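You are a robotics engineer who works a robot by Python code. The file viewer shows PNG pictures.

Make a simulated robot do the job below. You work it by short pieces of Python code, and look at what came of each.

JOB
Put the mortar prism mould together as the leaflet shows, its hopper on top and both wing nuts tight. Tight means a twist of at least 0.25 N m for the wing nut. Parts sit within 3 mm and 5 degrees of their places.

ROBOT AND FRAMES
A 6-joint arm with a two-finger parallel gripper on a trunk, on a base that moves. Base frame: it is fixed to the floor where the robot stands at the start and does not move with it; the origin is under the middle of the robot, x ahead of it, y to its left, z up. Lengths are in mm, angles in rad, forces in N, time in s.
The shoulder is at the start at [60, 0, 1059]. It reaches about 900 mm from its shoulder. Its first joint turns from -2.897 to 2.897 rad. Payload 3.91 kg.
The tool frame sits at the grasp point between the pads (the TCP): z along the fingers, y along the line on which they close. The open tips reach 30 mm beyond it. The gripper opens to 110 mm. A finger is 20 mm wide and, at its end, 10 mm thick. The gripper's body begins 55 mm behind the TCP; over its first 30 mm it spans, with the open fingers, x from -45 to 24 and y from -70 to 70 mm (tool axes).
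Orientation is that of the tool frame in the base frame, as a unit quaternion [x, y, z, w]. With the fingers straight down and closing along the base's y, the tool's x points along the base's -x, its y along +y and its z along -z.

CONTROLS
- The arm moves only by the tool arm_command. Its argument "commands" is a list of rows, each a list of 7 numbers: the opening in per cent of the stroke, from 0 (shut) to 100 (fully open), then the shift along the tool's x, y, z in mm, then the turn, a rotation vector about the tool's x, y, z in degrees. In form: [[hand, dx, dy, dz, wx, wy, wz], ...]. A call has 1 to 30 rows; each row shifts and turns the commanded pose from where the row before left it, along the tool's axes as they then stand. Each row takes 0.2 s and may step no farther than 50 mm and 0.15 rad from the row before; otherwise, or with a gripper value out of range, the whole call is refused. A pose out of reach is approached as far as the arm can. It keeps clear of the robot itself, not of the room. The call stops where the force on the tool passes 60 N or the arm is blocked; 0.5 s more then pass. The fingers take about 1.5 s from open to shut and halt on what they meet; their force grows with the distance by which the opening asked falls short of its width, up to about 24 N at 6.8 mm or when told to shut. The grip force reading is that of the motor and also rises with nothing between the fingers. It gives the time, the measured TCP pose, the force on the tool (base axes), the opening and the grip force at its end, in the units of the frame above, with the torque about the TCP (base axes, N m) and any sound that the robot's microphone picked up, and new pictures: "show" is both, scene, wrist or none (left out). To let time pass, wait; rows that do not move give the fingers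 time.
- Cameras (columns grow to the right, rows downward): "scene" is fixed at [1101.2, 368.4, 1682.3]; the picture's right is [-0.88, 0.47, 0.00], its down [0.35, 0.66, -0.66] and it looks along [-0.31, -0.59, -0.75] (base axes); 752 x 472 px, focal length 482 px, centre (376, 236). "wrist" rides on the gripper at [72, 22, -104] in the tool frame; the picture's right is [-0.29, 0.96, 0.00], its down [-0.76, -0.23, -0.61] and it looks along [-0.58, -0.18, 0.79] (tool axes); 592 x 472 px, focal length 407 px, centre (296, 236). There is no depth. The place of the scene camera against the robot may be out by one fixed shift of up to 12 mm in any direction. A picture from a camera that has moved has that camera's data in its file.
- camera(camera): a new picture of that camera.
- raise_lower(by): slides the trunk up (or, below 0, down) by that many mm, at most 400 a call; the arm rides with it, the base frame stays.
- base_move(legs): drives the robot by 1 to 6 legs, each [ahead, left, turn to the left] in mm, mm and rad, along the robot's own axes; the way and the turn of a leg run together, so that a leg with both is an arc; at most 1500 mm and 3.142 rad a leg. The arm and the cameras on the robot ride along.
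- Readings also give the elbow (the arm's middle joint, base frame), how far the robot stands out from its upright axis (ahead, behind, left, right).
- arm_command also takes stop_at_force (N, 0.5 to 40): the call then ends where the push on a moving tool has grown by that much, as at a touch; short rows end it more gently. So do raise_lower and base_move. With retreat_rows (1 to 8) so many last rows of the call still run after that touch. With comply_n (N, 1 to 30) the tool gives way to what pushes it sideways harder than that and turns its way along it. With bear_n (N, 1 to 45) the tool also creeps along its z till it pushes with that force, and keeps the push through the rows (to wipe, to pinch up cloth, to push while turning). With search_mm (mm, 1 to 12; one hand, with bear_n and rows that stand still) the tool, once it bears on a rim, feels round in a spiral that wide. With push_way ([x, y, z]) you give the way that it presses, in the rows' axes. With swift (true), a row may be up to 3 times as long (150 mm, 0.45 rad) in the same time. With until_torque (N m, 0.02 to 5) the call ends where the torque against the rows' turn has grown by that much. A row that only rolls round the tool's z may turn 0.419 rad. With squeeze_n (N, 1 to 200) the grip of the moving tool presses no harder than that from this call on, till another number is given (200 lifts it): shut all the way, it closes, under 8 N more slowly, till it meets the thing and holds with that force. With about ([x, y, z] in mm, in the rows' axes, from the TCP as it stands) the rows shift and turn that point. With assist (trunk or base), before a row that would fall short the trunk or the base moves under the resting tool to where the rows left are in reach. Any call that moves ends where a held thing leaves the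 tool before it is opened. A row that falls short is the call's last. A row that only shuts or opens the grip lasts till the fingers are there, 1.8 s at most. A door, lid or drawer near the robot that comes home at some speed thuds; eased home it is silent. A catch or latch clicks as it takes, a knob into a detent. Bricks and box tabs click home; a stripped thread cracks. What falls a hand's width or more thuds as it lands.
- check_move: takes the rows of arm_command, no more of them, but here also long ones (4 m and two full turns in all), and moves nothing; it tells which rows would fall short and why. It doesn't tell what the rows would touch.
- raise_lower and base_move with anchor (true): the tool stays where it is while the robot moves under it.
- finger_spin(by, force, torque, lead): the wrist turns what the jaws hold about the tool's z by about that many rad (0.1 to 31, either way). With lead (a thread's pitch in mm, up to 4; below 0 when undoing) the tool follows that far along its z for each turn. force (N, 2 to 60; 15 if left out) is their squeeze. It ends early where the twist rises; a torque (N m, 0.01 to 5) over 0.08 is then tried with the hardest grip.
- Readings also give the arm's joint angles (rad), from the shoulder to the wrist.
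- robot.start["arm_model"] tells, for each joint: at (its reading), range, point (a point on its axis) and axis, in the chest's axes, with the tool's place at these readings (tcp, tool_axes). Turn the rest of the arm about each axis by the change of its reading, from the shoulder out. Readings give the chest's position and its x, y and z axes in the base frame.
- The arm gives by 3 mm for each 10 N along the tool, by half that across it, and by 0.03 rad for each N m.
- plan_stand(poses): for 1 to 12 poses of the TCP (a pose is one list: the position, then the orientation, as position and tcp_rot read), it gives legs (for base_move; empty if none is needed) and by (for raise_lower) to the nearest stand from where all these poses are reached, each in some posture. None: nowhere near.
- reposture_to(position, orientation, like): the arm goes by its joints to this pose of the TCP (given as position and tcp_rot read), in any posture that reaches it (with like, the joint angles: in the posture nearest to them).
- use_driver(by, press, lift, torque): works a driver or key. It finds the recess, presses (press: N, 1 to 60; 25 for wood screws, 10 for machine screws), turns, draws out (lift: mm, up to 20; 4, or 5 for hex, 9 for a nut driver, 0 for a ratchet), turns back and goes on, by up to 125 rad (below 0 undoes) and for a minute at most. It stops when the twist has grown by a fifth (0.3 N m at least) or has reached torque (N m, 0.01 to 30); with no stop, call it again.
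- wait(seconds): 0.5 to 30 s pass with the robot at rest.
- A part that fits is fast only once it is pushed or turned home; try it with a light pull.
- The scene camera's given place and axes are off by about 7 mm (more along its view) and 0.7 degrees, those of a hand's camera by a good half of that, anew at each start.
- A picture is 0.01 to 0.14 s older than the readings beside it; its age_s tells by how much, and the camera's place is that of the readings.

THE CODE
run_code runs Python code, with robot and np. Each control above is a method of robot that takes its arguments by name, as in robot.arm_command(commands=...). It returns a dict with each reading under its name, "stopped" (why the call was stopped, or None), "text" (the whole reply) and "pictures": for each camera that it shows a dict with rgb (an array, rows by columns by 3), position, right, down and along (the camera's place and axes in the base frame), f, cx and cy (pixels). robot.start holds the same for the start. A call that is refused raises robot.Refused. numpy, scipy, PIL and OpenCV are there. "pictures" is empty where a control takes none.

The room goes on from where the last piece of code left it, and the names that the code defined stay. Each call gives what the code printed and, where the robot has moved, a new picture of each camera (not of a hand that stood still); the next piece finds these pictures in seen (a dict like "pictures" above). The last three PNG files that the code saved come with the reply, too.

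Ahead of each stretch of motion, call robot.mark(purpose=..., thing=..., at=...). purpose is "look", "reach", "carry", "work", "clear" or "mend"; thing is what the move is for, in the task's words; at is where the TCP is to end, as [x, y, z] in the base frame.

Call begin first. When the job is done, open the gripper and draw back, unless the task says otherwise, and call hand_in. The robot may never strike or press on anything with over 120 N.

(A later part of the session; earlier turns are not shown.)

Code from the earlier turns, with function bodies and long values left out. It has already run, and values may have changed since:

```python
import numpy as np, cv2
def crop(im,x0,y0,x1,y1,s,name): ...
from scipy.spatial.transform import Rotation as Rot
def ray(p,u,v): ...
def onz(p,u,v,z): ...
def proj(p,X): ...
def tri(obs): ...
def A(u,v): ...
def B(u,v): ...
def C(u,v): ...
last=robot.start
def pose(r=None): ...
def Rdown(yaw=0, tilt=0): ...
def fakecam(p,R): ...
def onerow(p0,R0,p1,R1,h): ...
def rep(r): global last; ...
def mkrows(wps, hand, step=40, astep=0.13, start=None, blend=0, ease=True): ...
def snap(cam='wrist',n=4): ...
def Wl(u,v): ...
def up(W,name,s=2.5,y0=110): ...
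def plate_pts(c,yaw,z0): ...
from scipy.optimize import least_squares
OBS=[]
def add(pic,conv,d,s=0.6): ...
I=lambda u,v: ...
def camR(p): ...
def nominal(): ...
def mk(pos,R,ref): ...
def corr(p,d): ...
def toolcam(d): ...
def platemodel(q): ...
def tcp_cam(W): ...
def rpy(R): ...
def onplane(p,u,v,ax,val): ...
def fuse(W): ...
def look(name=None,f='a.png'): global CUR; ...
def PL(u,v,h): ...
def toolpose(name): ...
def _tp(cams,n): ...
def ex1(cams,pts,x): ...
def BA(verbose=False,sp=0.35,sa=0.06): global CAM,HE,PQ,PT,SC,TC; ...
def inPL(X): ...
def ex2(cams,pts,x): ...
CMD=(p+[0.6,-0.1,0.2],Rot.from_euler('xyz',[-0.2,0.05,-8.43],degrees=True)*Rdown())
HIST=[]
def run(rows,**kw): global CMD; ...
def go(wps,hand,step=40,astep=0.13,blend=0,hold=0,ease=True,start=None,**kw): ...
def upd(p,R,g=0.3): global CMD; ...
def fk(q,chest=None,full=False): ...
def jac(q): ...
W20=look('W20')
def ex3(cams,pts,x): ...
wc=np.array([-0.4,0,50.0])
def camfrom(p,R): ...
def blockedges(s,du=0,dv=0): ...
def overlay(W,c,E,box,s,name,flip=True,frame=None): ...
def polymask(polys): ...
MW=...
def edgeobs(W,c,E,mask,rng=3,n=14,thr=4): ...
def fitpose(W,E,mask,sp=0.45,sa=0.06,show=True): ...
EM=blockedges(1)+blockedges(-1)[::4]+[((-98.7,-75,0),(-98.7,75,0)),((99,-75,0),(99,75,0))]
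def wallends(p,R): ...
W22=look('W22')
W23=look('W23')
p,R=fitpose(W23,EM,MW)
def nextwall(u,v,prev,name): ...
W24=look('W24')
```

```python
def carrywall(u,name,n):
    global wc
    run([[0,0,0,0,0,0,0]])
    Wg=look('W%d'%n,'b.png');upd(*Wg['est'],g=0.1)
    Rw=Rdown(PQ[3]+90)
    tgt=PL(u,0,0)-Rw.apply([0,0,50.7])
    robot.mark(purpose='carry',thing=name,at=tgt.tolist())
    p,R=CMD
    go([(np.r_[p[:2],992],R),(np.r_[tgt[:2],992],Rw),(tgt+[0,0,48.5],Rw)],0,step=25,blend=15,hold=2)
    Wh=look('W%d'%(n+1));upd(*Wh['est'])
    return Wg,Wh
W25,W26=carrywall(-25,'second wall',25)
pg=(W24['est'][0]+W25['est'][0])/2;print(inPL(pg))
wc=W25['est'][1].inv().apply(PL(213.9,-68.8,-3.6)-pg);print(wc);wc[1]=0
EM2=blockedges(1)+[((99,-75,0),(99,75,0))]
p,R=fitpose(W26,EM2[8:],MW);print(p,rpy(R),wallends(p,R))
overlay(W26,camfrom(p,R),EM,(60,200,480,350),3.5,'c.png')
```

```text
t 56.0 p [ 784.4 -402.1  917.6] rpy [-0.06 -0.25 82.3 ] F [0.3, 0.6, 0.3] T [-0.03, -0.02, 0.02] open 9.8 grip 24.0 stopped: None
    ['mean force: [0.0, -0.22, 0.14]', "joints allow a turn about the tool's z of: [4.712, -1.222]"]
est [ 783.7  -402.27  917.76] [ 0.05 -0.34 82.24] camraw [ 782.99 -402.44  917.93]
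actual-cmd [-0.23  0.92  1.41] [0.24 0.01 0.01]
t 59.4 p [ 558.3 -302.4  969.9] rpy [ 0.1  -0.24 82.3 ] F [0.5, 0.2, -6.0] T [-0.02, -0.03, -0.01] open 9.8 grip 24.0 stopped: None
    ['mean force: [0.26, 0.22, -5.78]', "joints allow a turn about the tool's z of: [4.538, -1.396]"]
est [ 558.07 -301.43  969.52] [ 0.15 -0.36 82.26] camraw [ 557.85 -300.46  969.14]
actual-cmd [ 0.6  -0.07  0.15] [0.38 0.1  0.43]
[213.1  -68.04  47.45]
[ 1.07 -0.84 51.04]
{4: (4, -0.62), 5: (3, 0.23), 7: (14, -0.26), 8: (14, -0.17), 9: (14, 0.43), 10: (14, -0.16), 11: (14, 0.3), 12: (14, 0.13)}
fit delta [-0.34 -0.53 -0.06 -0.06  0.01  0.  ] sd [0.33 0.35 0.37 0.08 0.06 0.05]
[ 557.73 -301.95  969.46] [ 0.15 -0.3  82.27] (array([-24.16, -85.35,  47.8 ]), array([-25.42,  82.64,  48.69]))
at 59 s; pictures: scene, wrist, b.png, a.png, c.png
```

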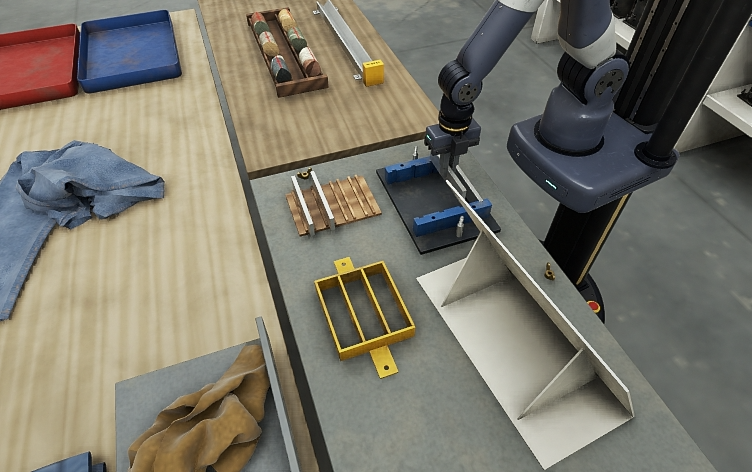

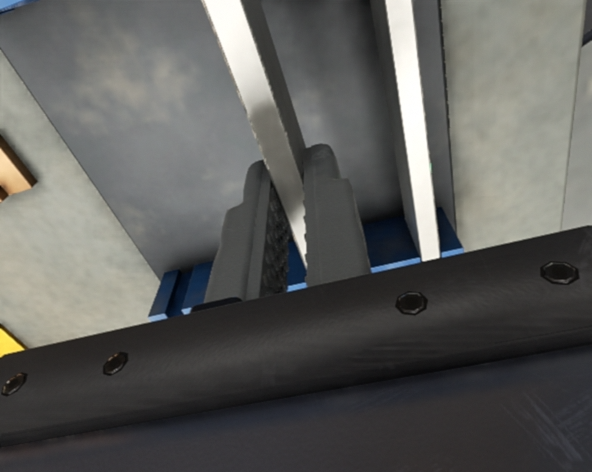

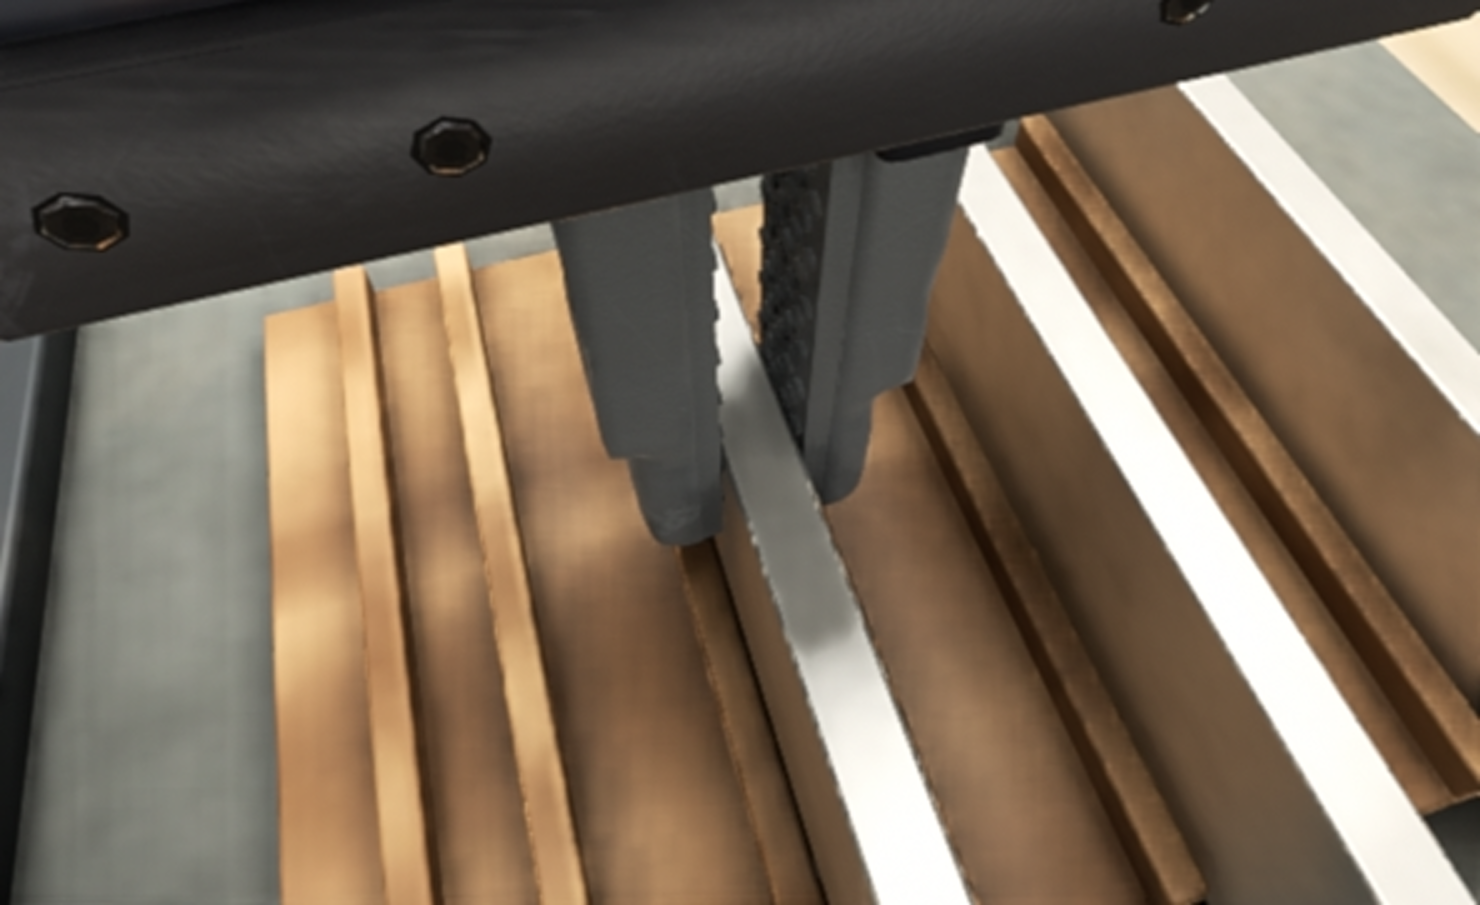

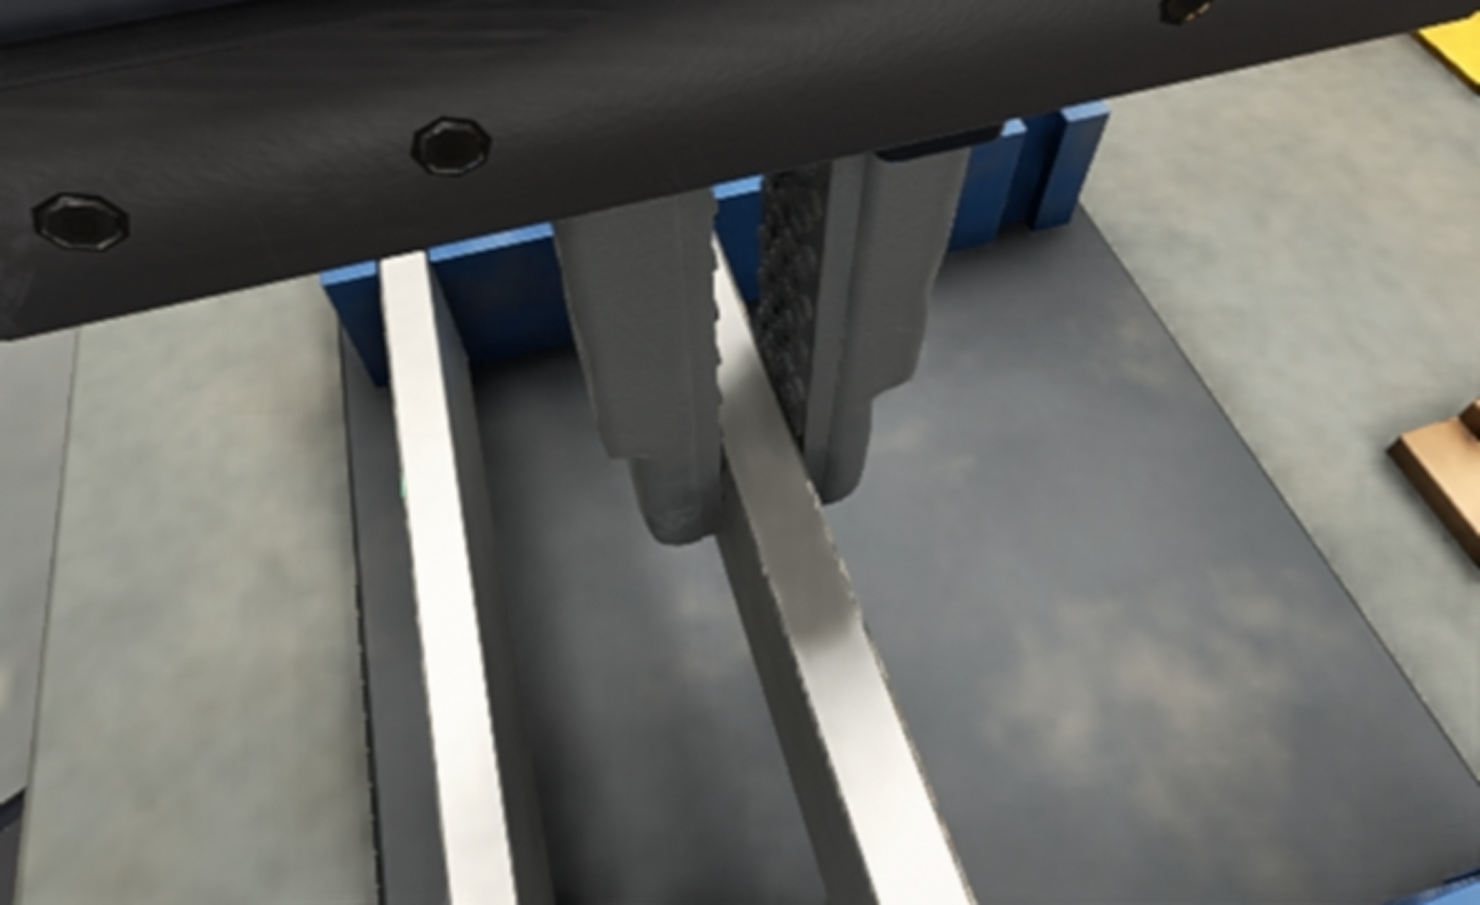

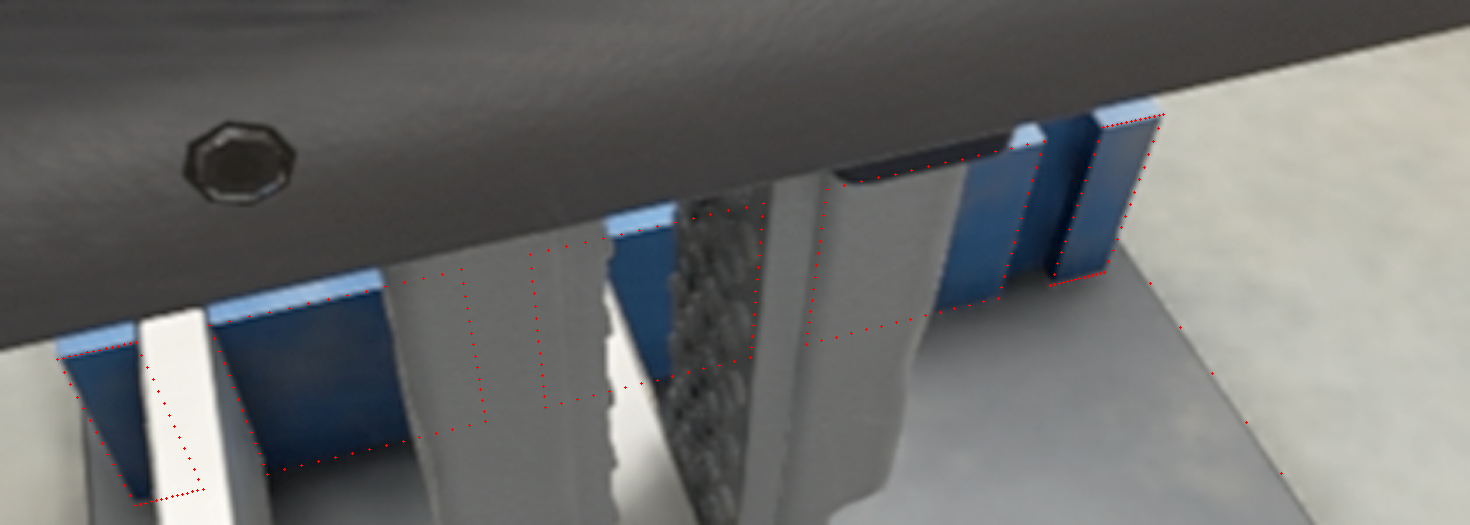

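```python
print(inPL(PT['rk3']),inPL(PT['rk2']))
h=-3.6
for W,c,uvs in [(W20,CAM['W20'],[(510,253),(735,198),(1455,792),(1185,893)]),(W25,camfrom(pg,W25['est'][1]),[(265,316),(520,258),(735,209),(1455,804),(1188,903)])]:
    print([inPL(onz(c,*Wl(*uv),PQ[2]+h)) for uv in uvs])
def wallinhand(W):
    # top edges of the held wall in the tool frame, by subpixel edges
    g=W['rgb'].astype(float).mean(2);L=[];Rr=[]
    for r in range(2,100,4):
        c0=int(Wl(925-(903-(903-r*2.5))*0.385,0)[0]);seg=g[r,c0-28:c0+28];d=np.diff(seg)
        i=d.argmax();j=d.argmin()
        w=np.clip(d[i-2:i+3],0,None);a=c0-28+0.5+(w*np.arange(i-2,i+3)).sum()/w.sum()
        w=np.clip(-d[j-2:j+3],0,None);b=c0-28+0.5+(w*np.arange(j-2,j+3)).sum()/w.sum()
        L.append(onz(TC,a,r,wc[2]-40));Rr.append(onz(TC,b,r,wc[2]-40))
    L=np.array(L);Rr=np.array(Rr);return L.mean(0),Rr.mean(0)
print(wallinhand(W26))
EMb=blockedges(1)
E=[EMb[i] for i in(0,2,4,5,12,13,15,16,17,18,19)]+[((99,-75,0),(99,75,0)),((-98.7,-60,0),(-98.7,75,0))]
p,R=fitpose(W26,E,MW);print(p,rpy(R),wallends(p,R))
```

```text
[  14.17 -142.09  482.97] [ 4.77e+09  6.08e+07 -6.95e+09]
[array([137.89,  -0.58,  -3.6 ]), array([185.47,   0.53,  -3.6 ]), array([ 249.69, -139.68,   -3.6 ]), array([ 206.11, -139.4 ,   -3.6 ])]
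[array([137.53,   0.44,  -3.6 ]), array([187.26,   0.7 ,  -3.6 ]), array([232.71,   0.97,  -3.6 ]), array([ 297.33, -138.57,   -3.6 ]), array([ 254.64, -138.46,   -3.6 ])]
(array([52.14, -4.28, 11.04]), array([49.45,  4.45, 11.04]))
{0: (14, -0.13), 1: (13, -0.34), 2: (10, -0.23), 3: (7, 0.83), 4: (4, -0.69), 5: (3, 0.15), 6: (14, -0.26), 7: (14, -0.22), 8: (14, 0.39), 9: (14, -0.15), 10: (14, 0.32), 11: (14, 0.05), 12: (9, 0.44)}
fit delta [-0.33 -0.69 -0.1  -0.05 -0.    0.07] sd [0.16 0.21 0.16 0.08 0.05 0.05]
[ 557.74 -302.11  969.42] [ 0.14 -0.31 82.33] (array([-24.02, -85.51,  47.75]), array([-25.47,  82.48,  48.65]))
at 59 s; pictures: none, as the robot has not moved
```

```python
OBS[:]=[o for o in OBS if o[1] not in('rk3','rk2')]
wc[0]=0.45
run([[0,-0.6,0,3,0,0,0.45],[0,0,0,2.5,0,0,0]])
W27=look('W27')
E=[EMb[i] for i in(2,5,13,15,17,18,19)]+[((99,-75,0),(99,75,0)),((-98.7,-60,0),(-98.7,75,0))]
p,R=fitpose(W27,E,MW);print(p,rpy(R),wallends(p,R));upd(p,R,0.1)
```

```text
t 60.1 p [ 558.3 -302.1  963.8] rpy [ 0.1  -0.24 81.81] F [-0.1, 0.2, -4.6] T [-0.03, 0.01, 0.02] open 9.8 grip 24.2 stopped: None
    ["joints allow a turn about the tool's z of: [4.538, -1.396]"]
est [ 557.5  -302.49  963.97] [ 0.14 -0.31 81.74] camraw [ 556.71 -302.89  964.15]
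{0: (14, -0.01), 1: (8, 0.2), 2: (3, 0.05), 3: (14, -0.55), 4: (14, 0.13), 5: (14, -0.18), 6: (14, 0.3), 7: (14, 0.23), 8: (8, 0.2)}
fit delta [ 0.68  0.12 -0.1  -0.03 -0.06  0.13] sd [0.23 0.19 0.19 0.06 0.09 0.07]
[ 558.19 -302.37  963.87] [ 0.07 -0.29 81.87] (array([-24.16, -85.1 ,  42.23]), array([-24.27,  82.9 ,  43.08]))
actual-cmd [ 0.45 -1.6  -0.05] [ 0.18 -0.    0.36]
at 60 s; pictures: scene, wrist, a.png
```

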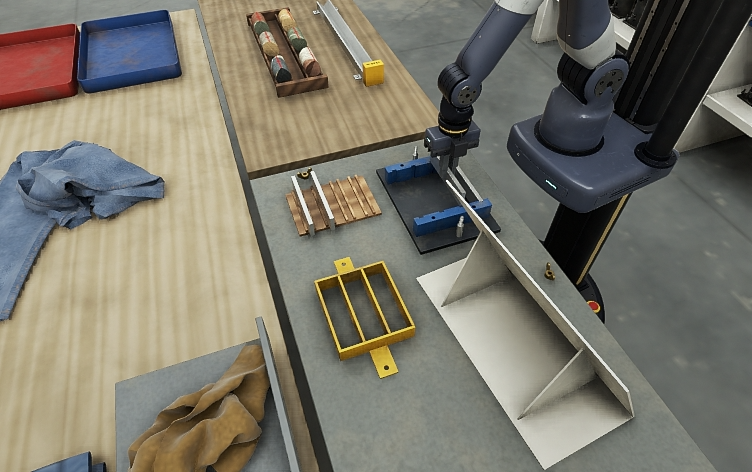

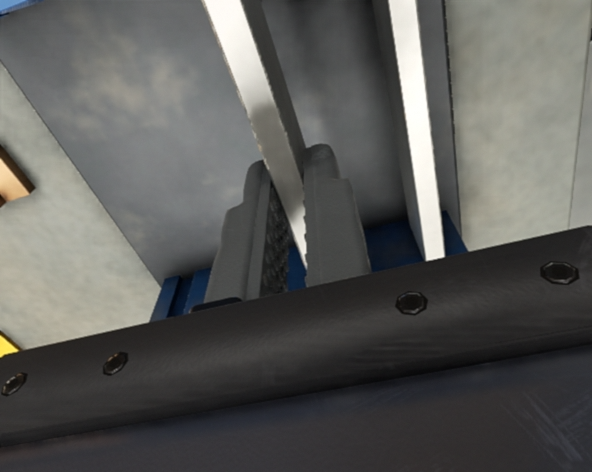

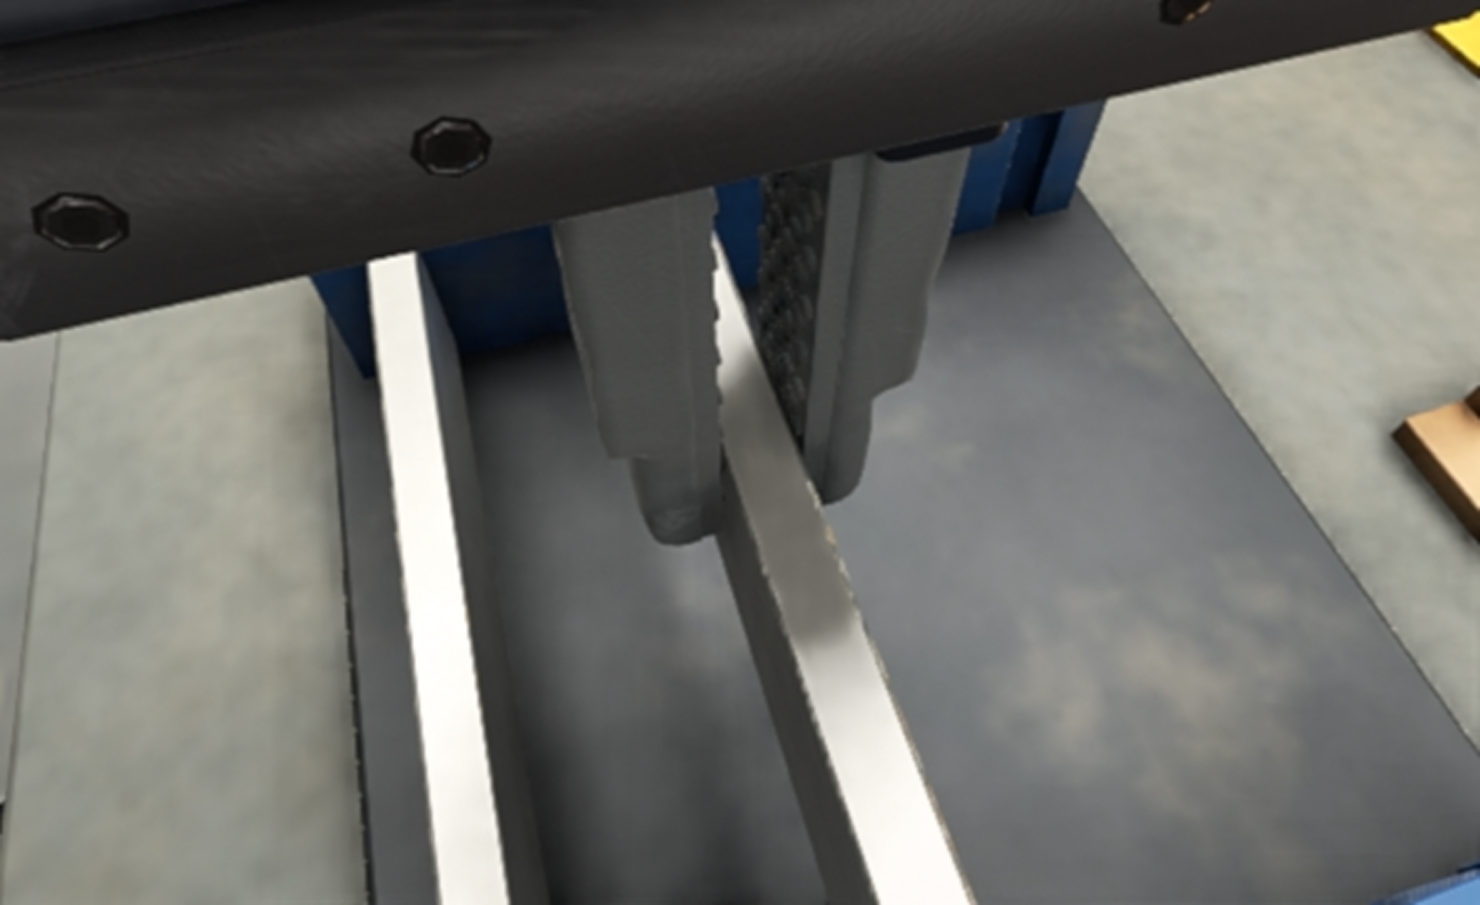

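```python
def enter(dx,dy,dw=0,z0=1.0,n=5):
    r=run([[0,dx,dy,z0,0,0,dw]]+[[0,0,0,1.5,0,0,0]]*n,stop_at_force=3.5)
    h=r['position'][2]-wc[2]-PQ[2];print('bottom above plate',h)
    if h<37.5:
        k=int((h-2)//5)
        r=run([[0,0,0,5,0,0,0]]*k+[[0,0,0,2,0,0,0]]*6,stop_at_force=8)
        h=r['position'][2]-wc[2]-PQ[2];print('bottom above plate',h)
    return h
enter(-0.5,0.5)
W28=look('W28')
```

```text
t 61.6 p [ 557.5 -302.3  956.1] rpy [ 0.1  -0.24 81.81] F [0.0, 0.5, -5.4] T [0.02, -0.01, 0.04] open 9.8 grip 23.8 stopped: None
    ["joints allow a turn about the tool's z of: [4.538, -1.396]"]
bottom above plate 34.887101015425515
t 64.3 p [ 557.5 -300.8  922.3] rpy [ 0.1  -0.24 81.81] F [-0.4, 0.1, -4.7] T [0.0, -0.03, 0.03] open 9.8 grip 23.7 stopped: stopped in row 11: the force on the tool changed by as much as was asked; the commanded pose now lies on the row's line, as far along as the tool got
    ["joints allow a turn about the tool's z of: [4.538, -1.396]", "stopped in row 11: the force on the tool changed by as much as was asked; the commanded pose now lies on the row's line, as far along as the tool got"]
bottom above plate 1.0871010154254463
est [ 557.42 -300.73  922.37] [ 0.15 -0.31 81.76] camraw [ 557.34 -300.66  922.45]
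at 64 s; pictures: scene, wrist, a.png
```

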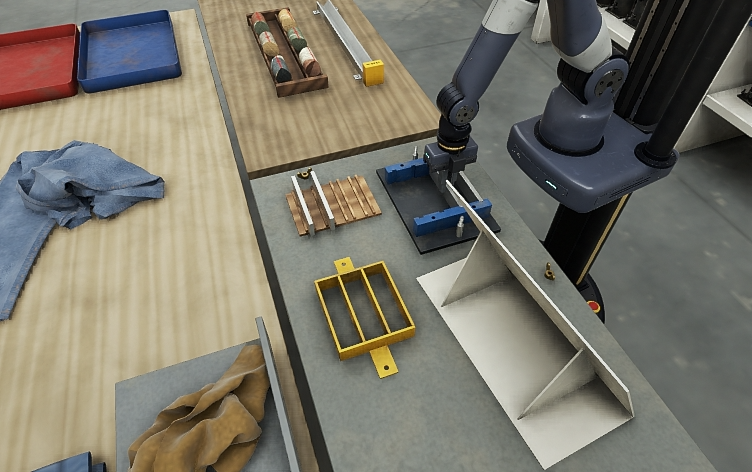

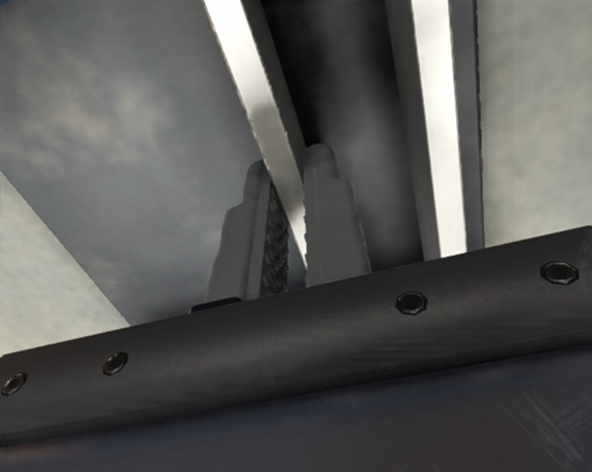

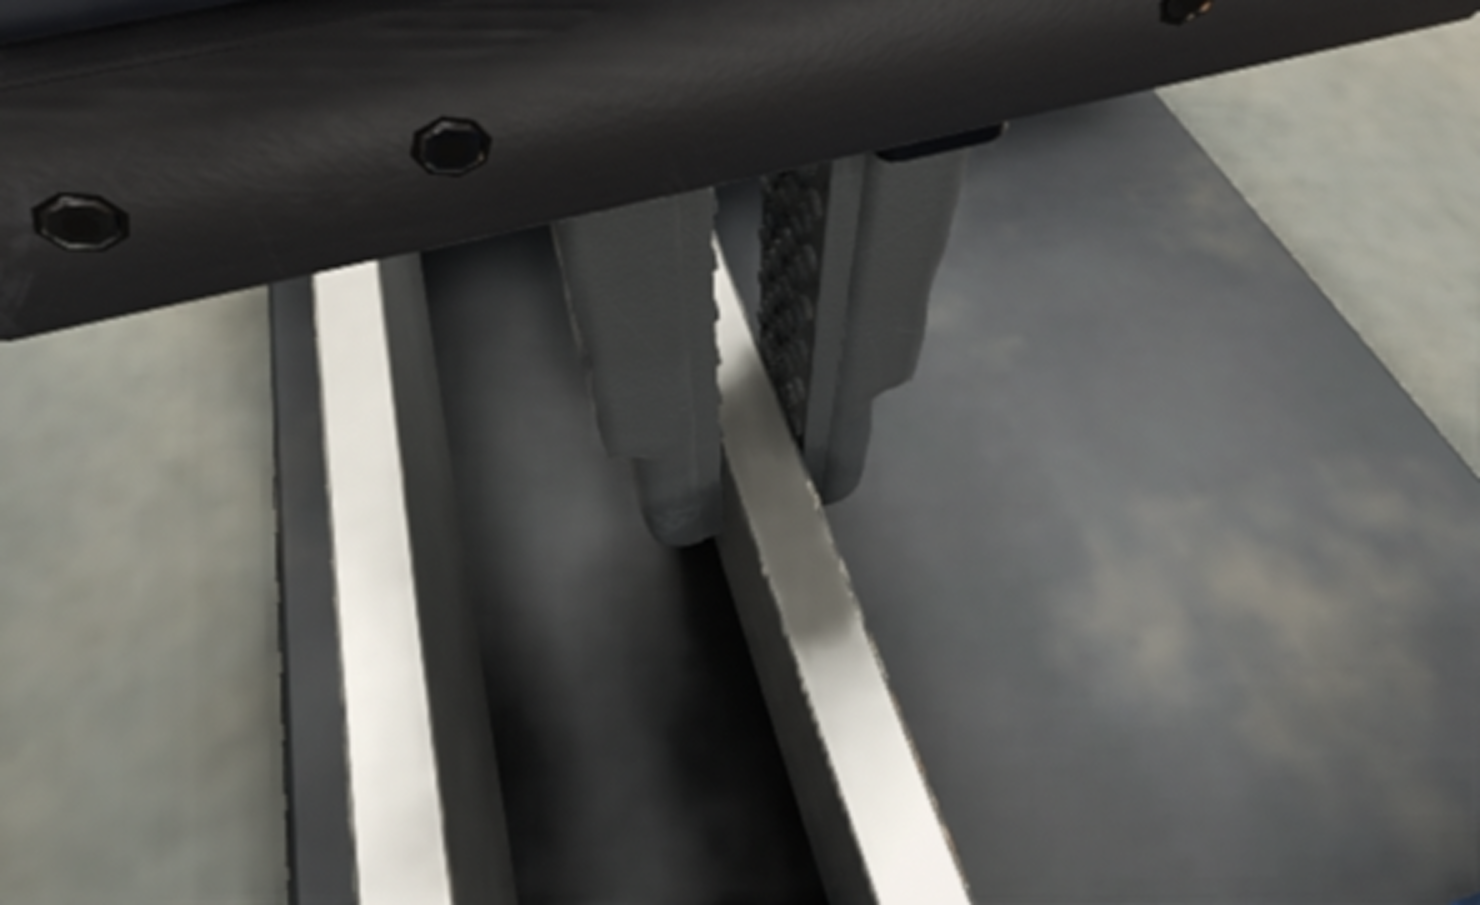

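```python
def upd(p,R,g=0.4,gr=0.7):
    global CMD
    dp=p-CMD[0];dr=(R*CMD[1].inv()).as_rotvec()
    print('actual-cmd',dp,np.degrees(dr));HIST.append((dp,np.degrees(dr),last['joint angles']))
    CMD=(CMD[0]+g*dp,Rot.from_rotvec(gr*dr)*CMD[1])
upd(*W28['est'],gr=1)
nextwall(261.9,-68.3,'second wall','third wall')
W29=look('W29',None);upd(*W29['est'])
pg=W29['est'][0];print(inPL(pg))
assert abs(inPL(pg)[0]-261.9)<2
W30,W31=carrywall(25.2,'third wall',30)
pg=(W29['est'][0]+W30['est'][0])/2;print(inPL(pg))
wc=W30['est'][1].inv().apply(PL(261.9,-68.3,-3.6)-pg);print(wc);wc[1]=0
E=[EMb[i] for i in(0,2,4,8,9,16,19)]+[((99,-75,0),(99,75,0))]
p,R=fitpose(W31,E,MW);print(p,rpy(R),wallends(p,R))
overlay(W31,camfrom(p,R),EM,(140,190,560,340),3.5,'c.png')
```

```text
actual-cmd [ 0.08 -0.48  0.57] [0.2  0.08 0.21]
t 64.9 p [ 558.8 -301.2  921.4] rpy [ 0.26 -0.23 81.81] F [-0.7, 0.9, 0.0] T [0.0, -0.03, -0.02] open 26.9 grip 0.0 stopped: None
    ["joints allow a turn about the tool's z of: [4.538, -1.396]"]
t 68.7 p [ 833.1 -411.9  916.2] rpy [-0.03  0.48 81.97] F [0.5, -0.9, -0.5] T [0.0, 0.01, -0.01] open 26.9 grip 0.1 stopped: None
    ["joints allow a turn about the tool's z of: [4.712, -1.222]"]
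est [ 832.82 -411.32  915.84] [-0.1   0.44 81.8 ] camraw [ 832.53 -410.75  915.49]
actual-cmd [ 1.05 -1.62 -0.03] [-0.45 -0.04 -0.43]
[263.16 -69.76  45.67]
t 69.5 p [ 834.9 -411.9  916.1] rpy [ 0.05  0.41 81.89] F [-2.3, 0.0, -0.8] T [0.04, 0.08, 0.11] open 10.0 grip 24.0 stopped: None
    ['mean force: [-1.01, -0.04, 0.27]', "joints allow a turn about the tool's z of: [4.712, -1.222]"]
est [ 833.97 -411.21  915.48] [ 0.12  0.42 81.86] camraw [ 833.04 -410.51  914.86]
actual-cmd [ 1.78 -0.86 -0.38] [-0.08  0.21 -0.08]
t 73.3 p [ 606.5 -308.3  969.1] rpy [-0.09  0.08 82.3 ] F [0.5, 0.3, -4.9] T [-0.04, -0.01, -0.02] open 10.0 grip 24.1 stopped: None
    ['mean force: [-0.08, 0.12, -5.48]', "joints allow a turn about the tool's z of: [4.538, -1.396]"]
est [ 605.97 -308.35  970.06] [-0.05 -0.05 82.32] camraw [ 605.44 -308.41  971.03]
actual-cmd [-1.2   0.13  0.69] [ 0.05 -0.06  0.49]
[263.73 -69.62  45.49]
[-1.68  1.72 49.08]
{1: (9, 0.09), 3: (1, -0.78), 4: (9, 0.25), 7: (13, -0.03)}
fit delta [-0.1  -1.05 -0.96 -0.03  0.01 -0.  ] sd [0.18 0.3  0.33 0.07 0.06 0.06]
[ 605.87 -309.4   969.1 ] [-0.05 -0.03 82.32] (array([ 24.78, -83.39,  49.81]), array([23.36, 84.6 , 49.89]))
at 73 s; pictures: scene, wrist, b.png, a.png, c.png
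```

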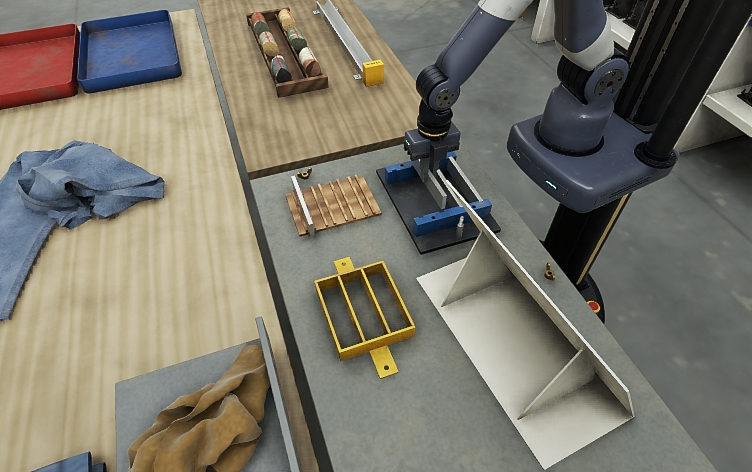

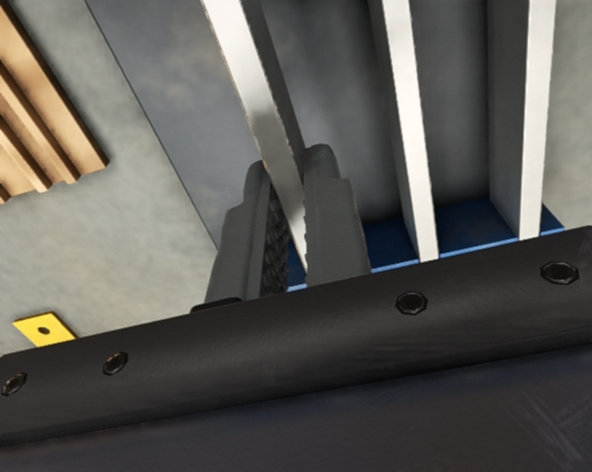

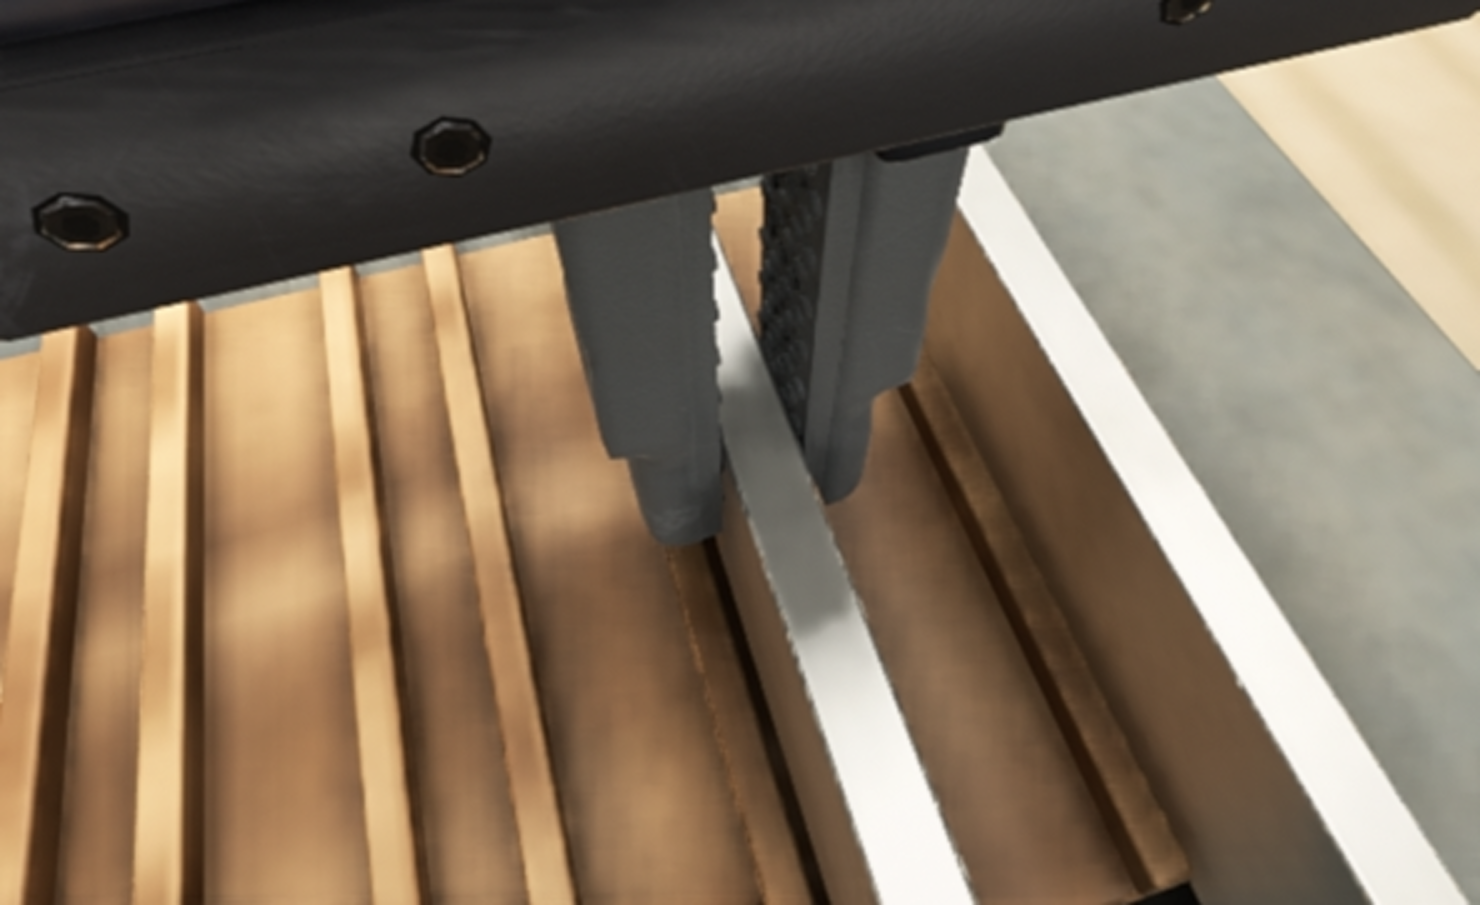

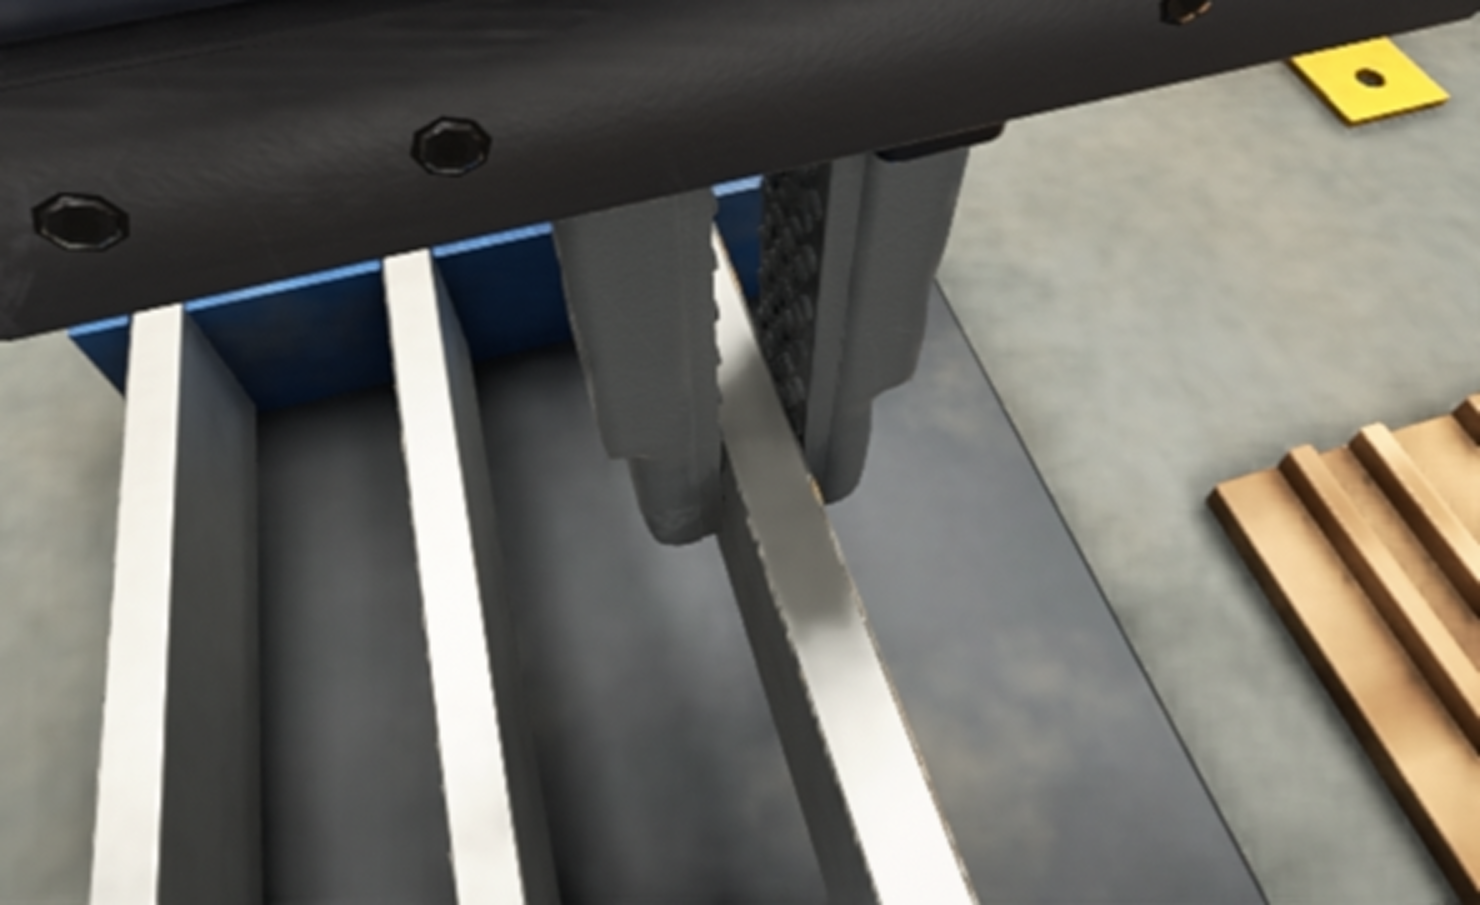

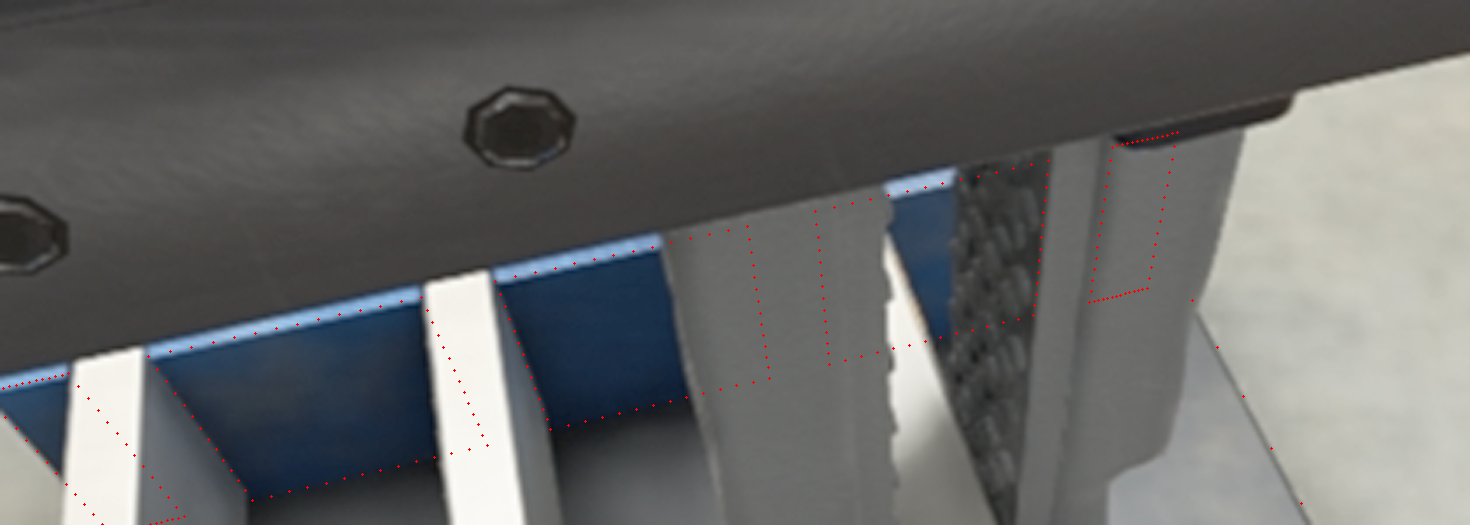

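```python
def fitman(W,pts,sp=0.45,sa=0.06):
    # pts: (upright pixel, plate-frame height, axis 0/1, value): the pixel lies on that line
    p0,R0=W['est']
    cf=lambda x:camfrom(p0+x[:3],Rot.from_rotvec(np.radians(x[3:]))*R0)
    res=lambda x:np.array([inPL(onz(cf(x),*Wl(*uv),PQ[2]+h))[ax]-val for uv,h,ax,val in pts])
    x=least_squares(lambda x:np.r_[res(x)/0.4,x[:3]/sp,x[3:]/sa],np.zeros(6)).x
    print('delta',x,'res',res(x));return p0+x[:3],Rot.from_rotvec(np.radians(x[3:]))*R0
def edgept(W,uv,axis,sign,r=3):
    # subpixel edge near the upright pixel uv; axis 0: across columns, 1: across rows; sign of the step in the upright picture
    g=W['rgb'][::-1,::-1][110:].astype(float).mean(2);x=int(round(uv[0]/2.5-0.3));y=int(round(uv[1]/2.5-0.3))
    pr=g[y-1:y+2,x-r-1:x+r+2].mean(0) if axis==0 else g[y-r-1:y+r+2,x-1:x+2].mean(1)
    d=np.clip(np.diff(pr)*sign,0,None);i=d.argmax();k=np.arange(len(d));w=d*(abs(k-i)<=1);o=(w*k).sum()/w.sum()+0.5-r-1
    return ((x+o+0.3)*2.5,(y+0.3)*2.5) if axis==0 else ((x+0.3)*2.5,(y+o+0.3)*2.5)
def mid(W,a,b): return tuple((np.array(edgept(W,a,0,1))+edgept(W,b,0,-1))/2)
pts=[(edgept(W31,q,1,-1),40,1,80) for q in[(100,331),(220,305),(290,289),(350,276),(470,249),(530,236),(740,191)]]
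pts+=[(mid(W31,(131,335),(182,335)),40,0,-75),(mid(W31,(92,880),(158,880)),40,0,-75),(mid(W31,(386,280),(433,280)),40,0,-25),(mid(W31,(454,880),(523,880)),40,0,-25)]
pts+=[(edgept(W31,q,0,1),0,0,99) for q in[(1000,399),(1130,645),(1250,872)]]
p,R=fitman(W31,pts);print(p,rpy(R),wallends(p,R))
c=camfrom(pg,W30['est'][1]);print([inPL(onz(c,*Wl(*uv),PQ[2]-3.6)) for uv in [(260,301),(510,244),(735,191),(1170,886)]])
```

```text
delta [ 0.06 -0.51 -0.96 -0.02  0.    0.  ] res [ 0.07  0.12  0.08  0.03  0.03  0.03  0.03 -0.11 -0.08 -0.19 -0.23  0.18  0.21  0.11]
[ 606.03 -308.87  969.11] [-0.05 -0.03 82.32] (array([ 24.88, -82.84,  49.81]), array([23.45, 85.16, 49.9 ]))
[array([188.68,   0.25,  -3.6 ]), array([237.06,   0.34,  -3.6 ]), array([284.46,   0.9 ,  -3.6 ]), array([ 303.08, -138.52,   -3.6 ])]
at 73 s; pictures: none, as the robot has not moved
```

```python
wc[0]=-1.85
run([[0,1.5,-1.0,4,0,0,0.5],[0,0,0,3.3,0,0,0]])
W32=look('W32')
def Wu(q): return ((591-q[0]+0.3)*2.5,(471-110-q[1]+0.3)*2.5)
def autofit(W,walls,edge=True,vs=(-50,0)):
    c=camfrom(*W['est']);pts=[]
    for u in walls:
        for v in(-35,0,55):
            a=Wu(proj(c,PL(u-4.4,v,40)));b=Wu(proj(c,PL(u+4.4,v,40)))
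            if a[0]<15 or a[1]>890: continue
            pts.append((mid(W,a,b),40,0,u-0.15))
    if edge:
        for v in(-30,0,30): pts.append((edgept(W,Wu(proj(c,PL(99.15,v,0))),0,1),0,0,99.15))
    for u in vs:
        for du in(-10,-3,4): pts.append((blueedge(W,Wu(proj(c,PL(u+du,80,0)))),0,1,VB))
    return fitman(W,pts)
def blueedge(W,uv):
    im=W['rgb'].astype(float);Wb=dict(rgb=(im[...,2]-im[...,0])[...,None]);return edgept(Wb,uv,1,-1,4)
c=camfrom(p,R)
VB=np.mean([inPL(onz(c,*Wl(*blueedge(W31,Wu(proj(c,PL(u+du,80,0))))),PQ[2]))[1] for u in(-50,0) for du in(-10,-3,4)]);print(VB)
p,R=autofit(W32,(-75,-25));print(p,rpy(R),wallends(p,R));upd(p,R)
```

```text
t 74.2 p [ 607.6 -312.2  961.7] rpy [ 0.09 -0.08 81.81] F [-0.1, -0.4, -5.5] T [-0.01, 0.03, 0.01] open 10.0 grip 23.4 stopped: None
    ["joints allow a turn about the tool's z of: [4.538, -1.396]"]
est [ 607.1  -311.28  962.12] [ 0.05 -0.01 81.77] camraw [ 606.6  -310.36  962.53]
80.67173278847595
delta [ 0.6  -0.02 -0.35  0.   -0.   -0.01] res [-0.12 -0.07 -0.26 -0.16 -0.12  0.03  0.06  0.16 -0.37  0.02  0.07  0.14  0.27 -0.17]
[ 607.7  -311.3   961.77] [ 0.04 -0.01 81.77] (array([ 25.99, -84.85,  42.49]), array([26.19, 83.15, 42.53]))
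actual-cmd [ 0.22 -1.25 -0.58] [-0.01  0.08  0.09]
at 74 s; pictures: scene, wrist, a.png
```

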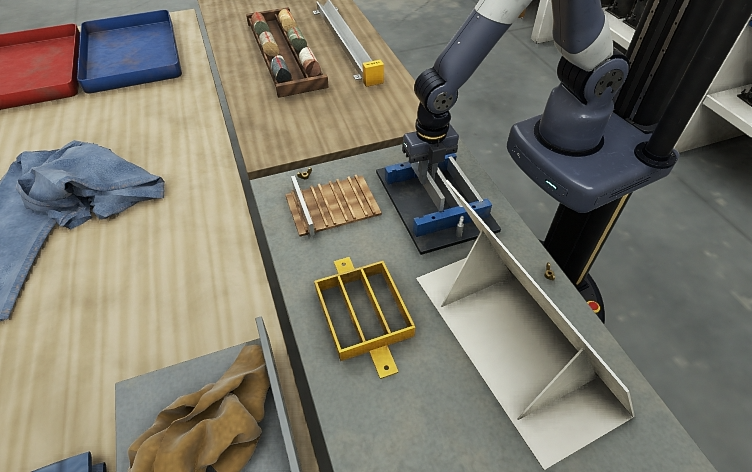

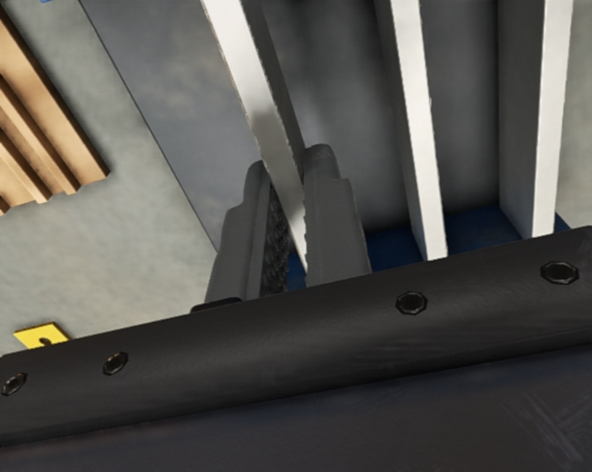

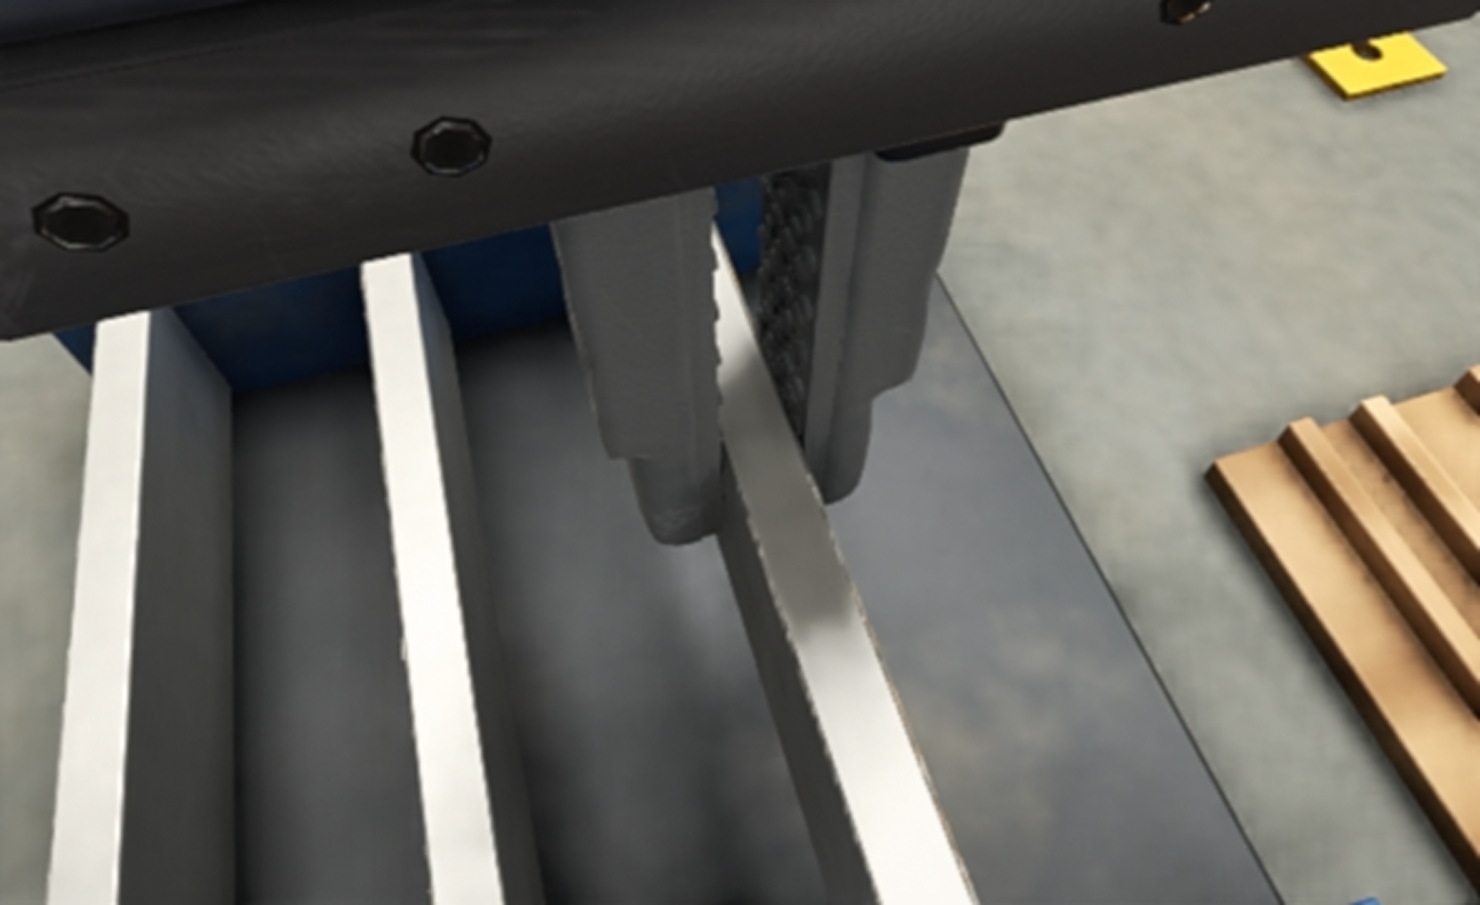

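```python
enter(-0.4,0.7)
W33=look('W33')
```

```text
t 75.8 p [ 606.8 -310.8  953.1] rpy [ 0.09 -0.08 81.81] F [0.0, 2.0, -4.7] T [0.03, -0.01, -0.03] open 10.0 grip 23.9 stopped: None
    ["joints allow a turn about the tool's z of: [4.538, -1.396]"]
bottom above plate 33.84450327249249
t 78.4 p [ 607.4 -310.5  919.9] rpy [ 0.06  0.25 81.81] F [-0.2, 2.0, -3.8] T [0.06, 0.01, 0.02] open 10.0 grip 23.6 stopped: stopped in row 10: the force on the tool changed by as much as was asked; the commanded pose now lies on the row's line, as far along as the tool got
    ["joints allow a turn about the tool's z of: [4.538, -1.396]", "stopped in row 10: the force on the tool changed by as much as was asked; the commanded pose now lies on the row's line, as far along as the tool got"]
bottom above plate 0.6445032724924431
est [ 606.63 -310.68  919.57] [ 0.18  0.26 81.77] camraw [ 605.85 -310.86  919.23]
at 78 s; pictures: scene, wrist, a.png
```

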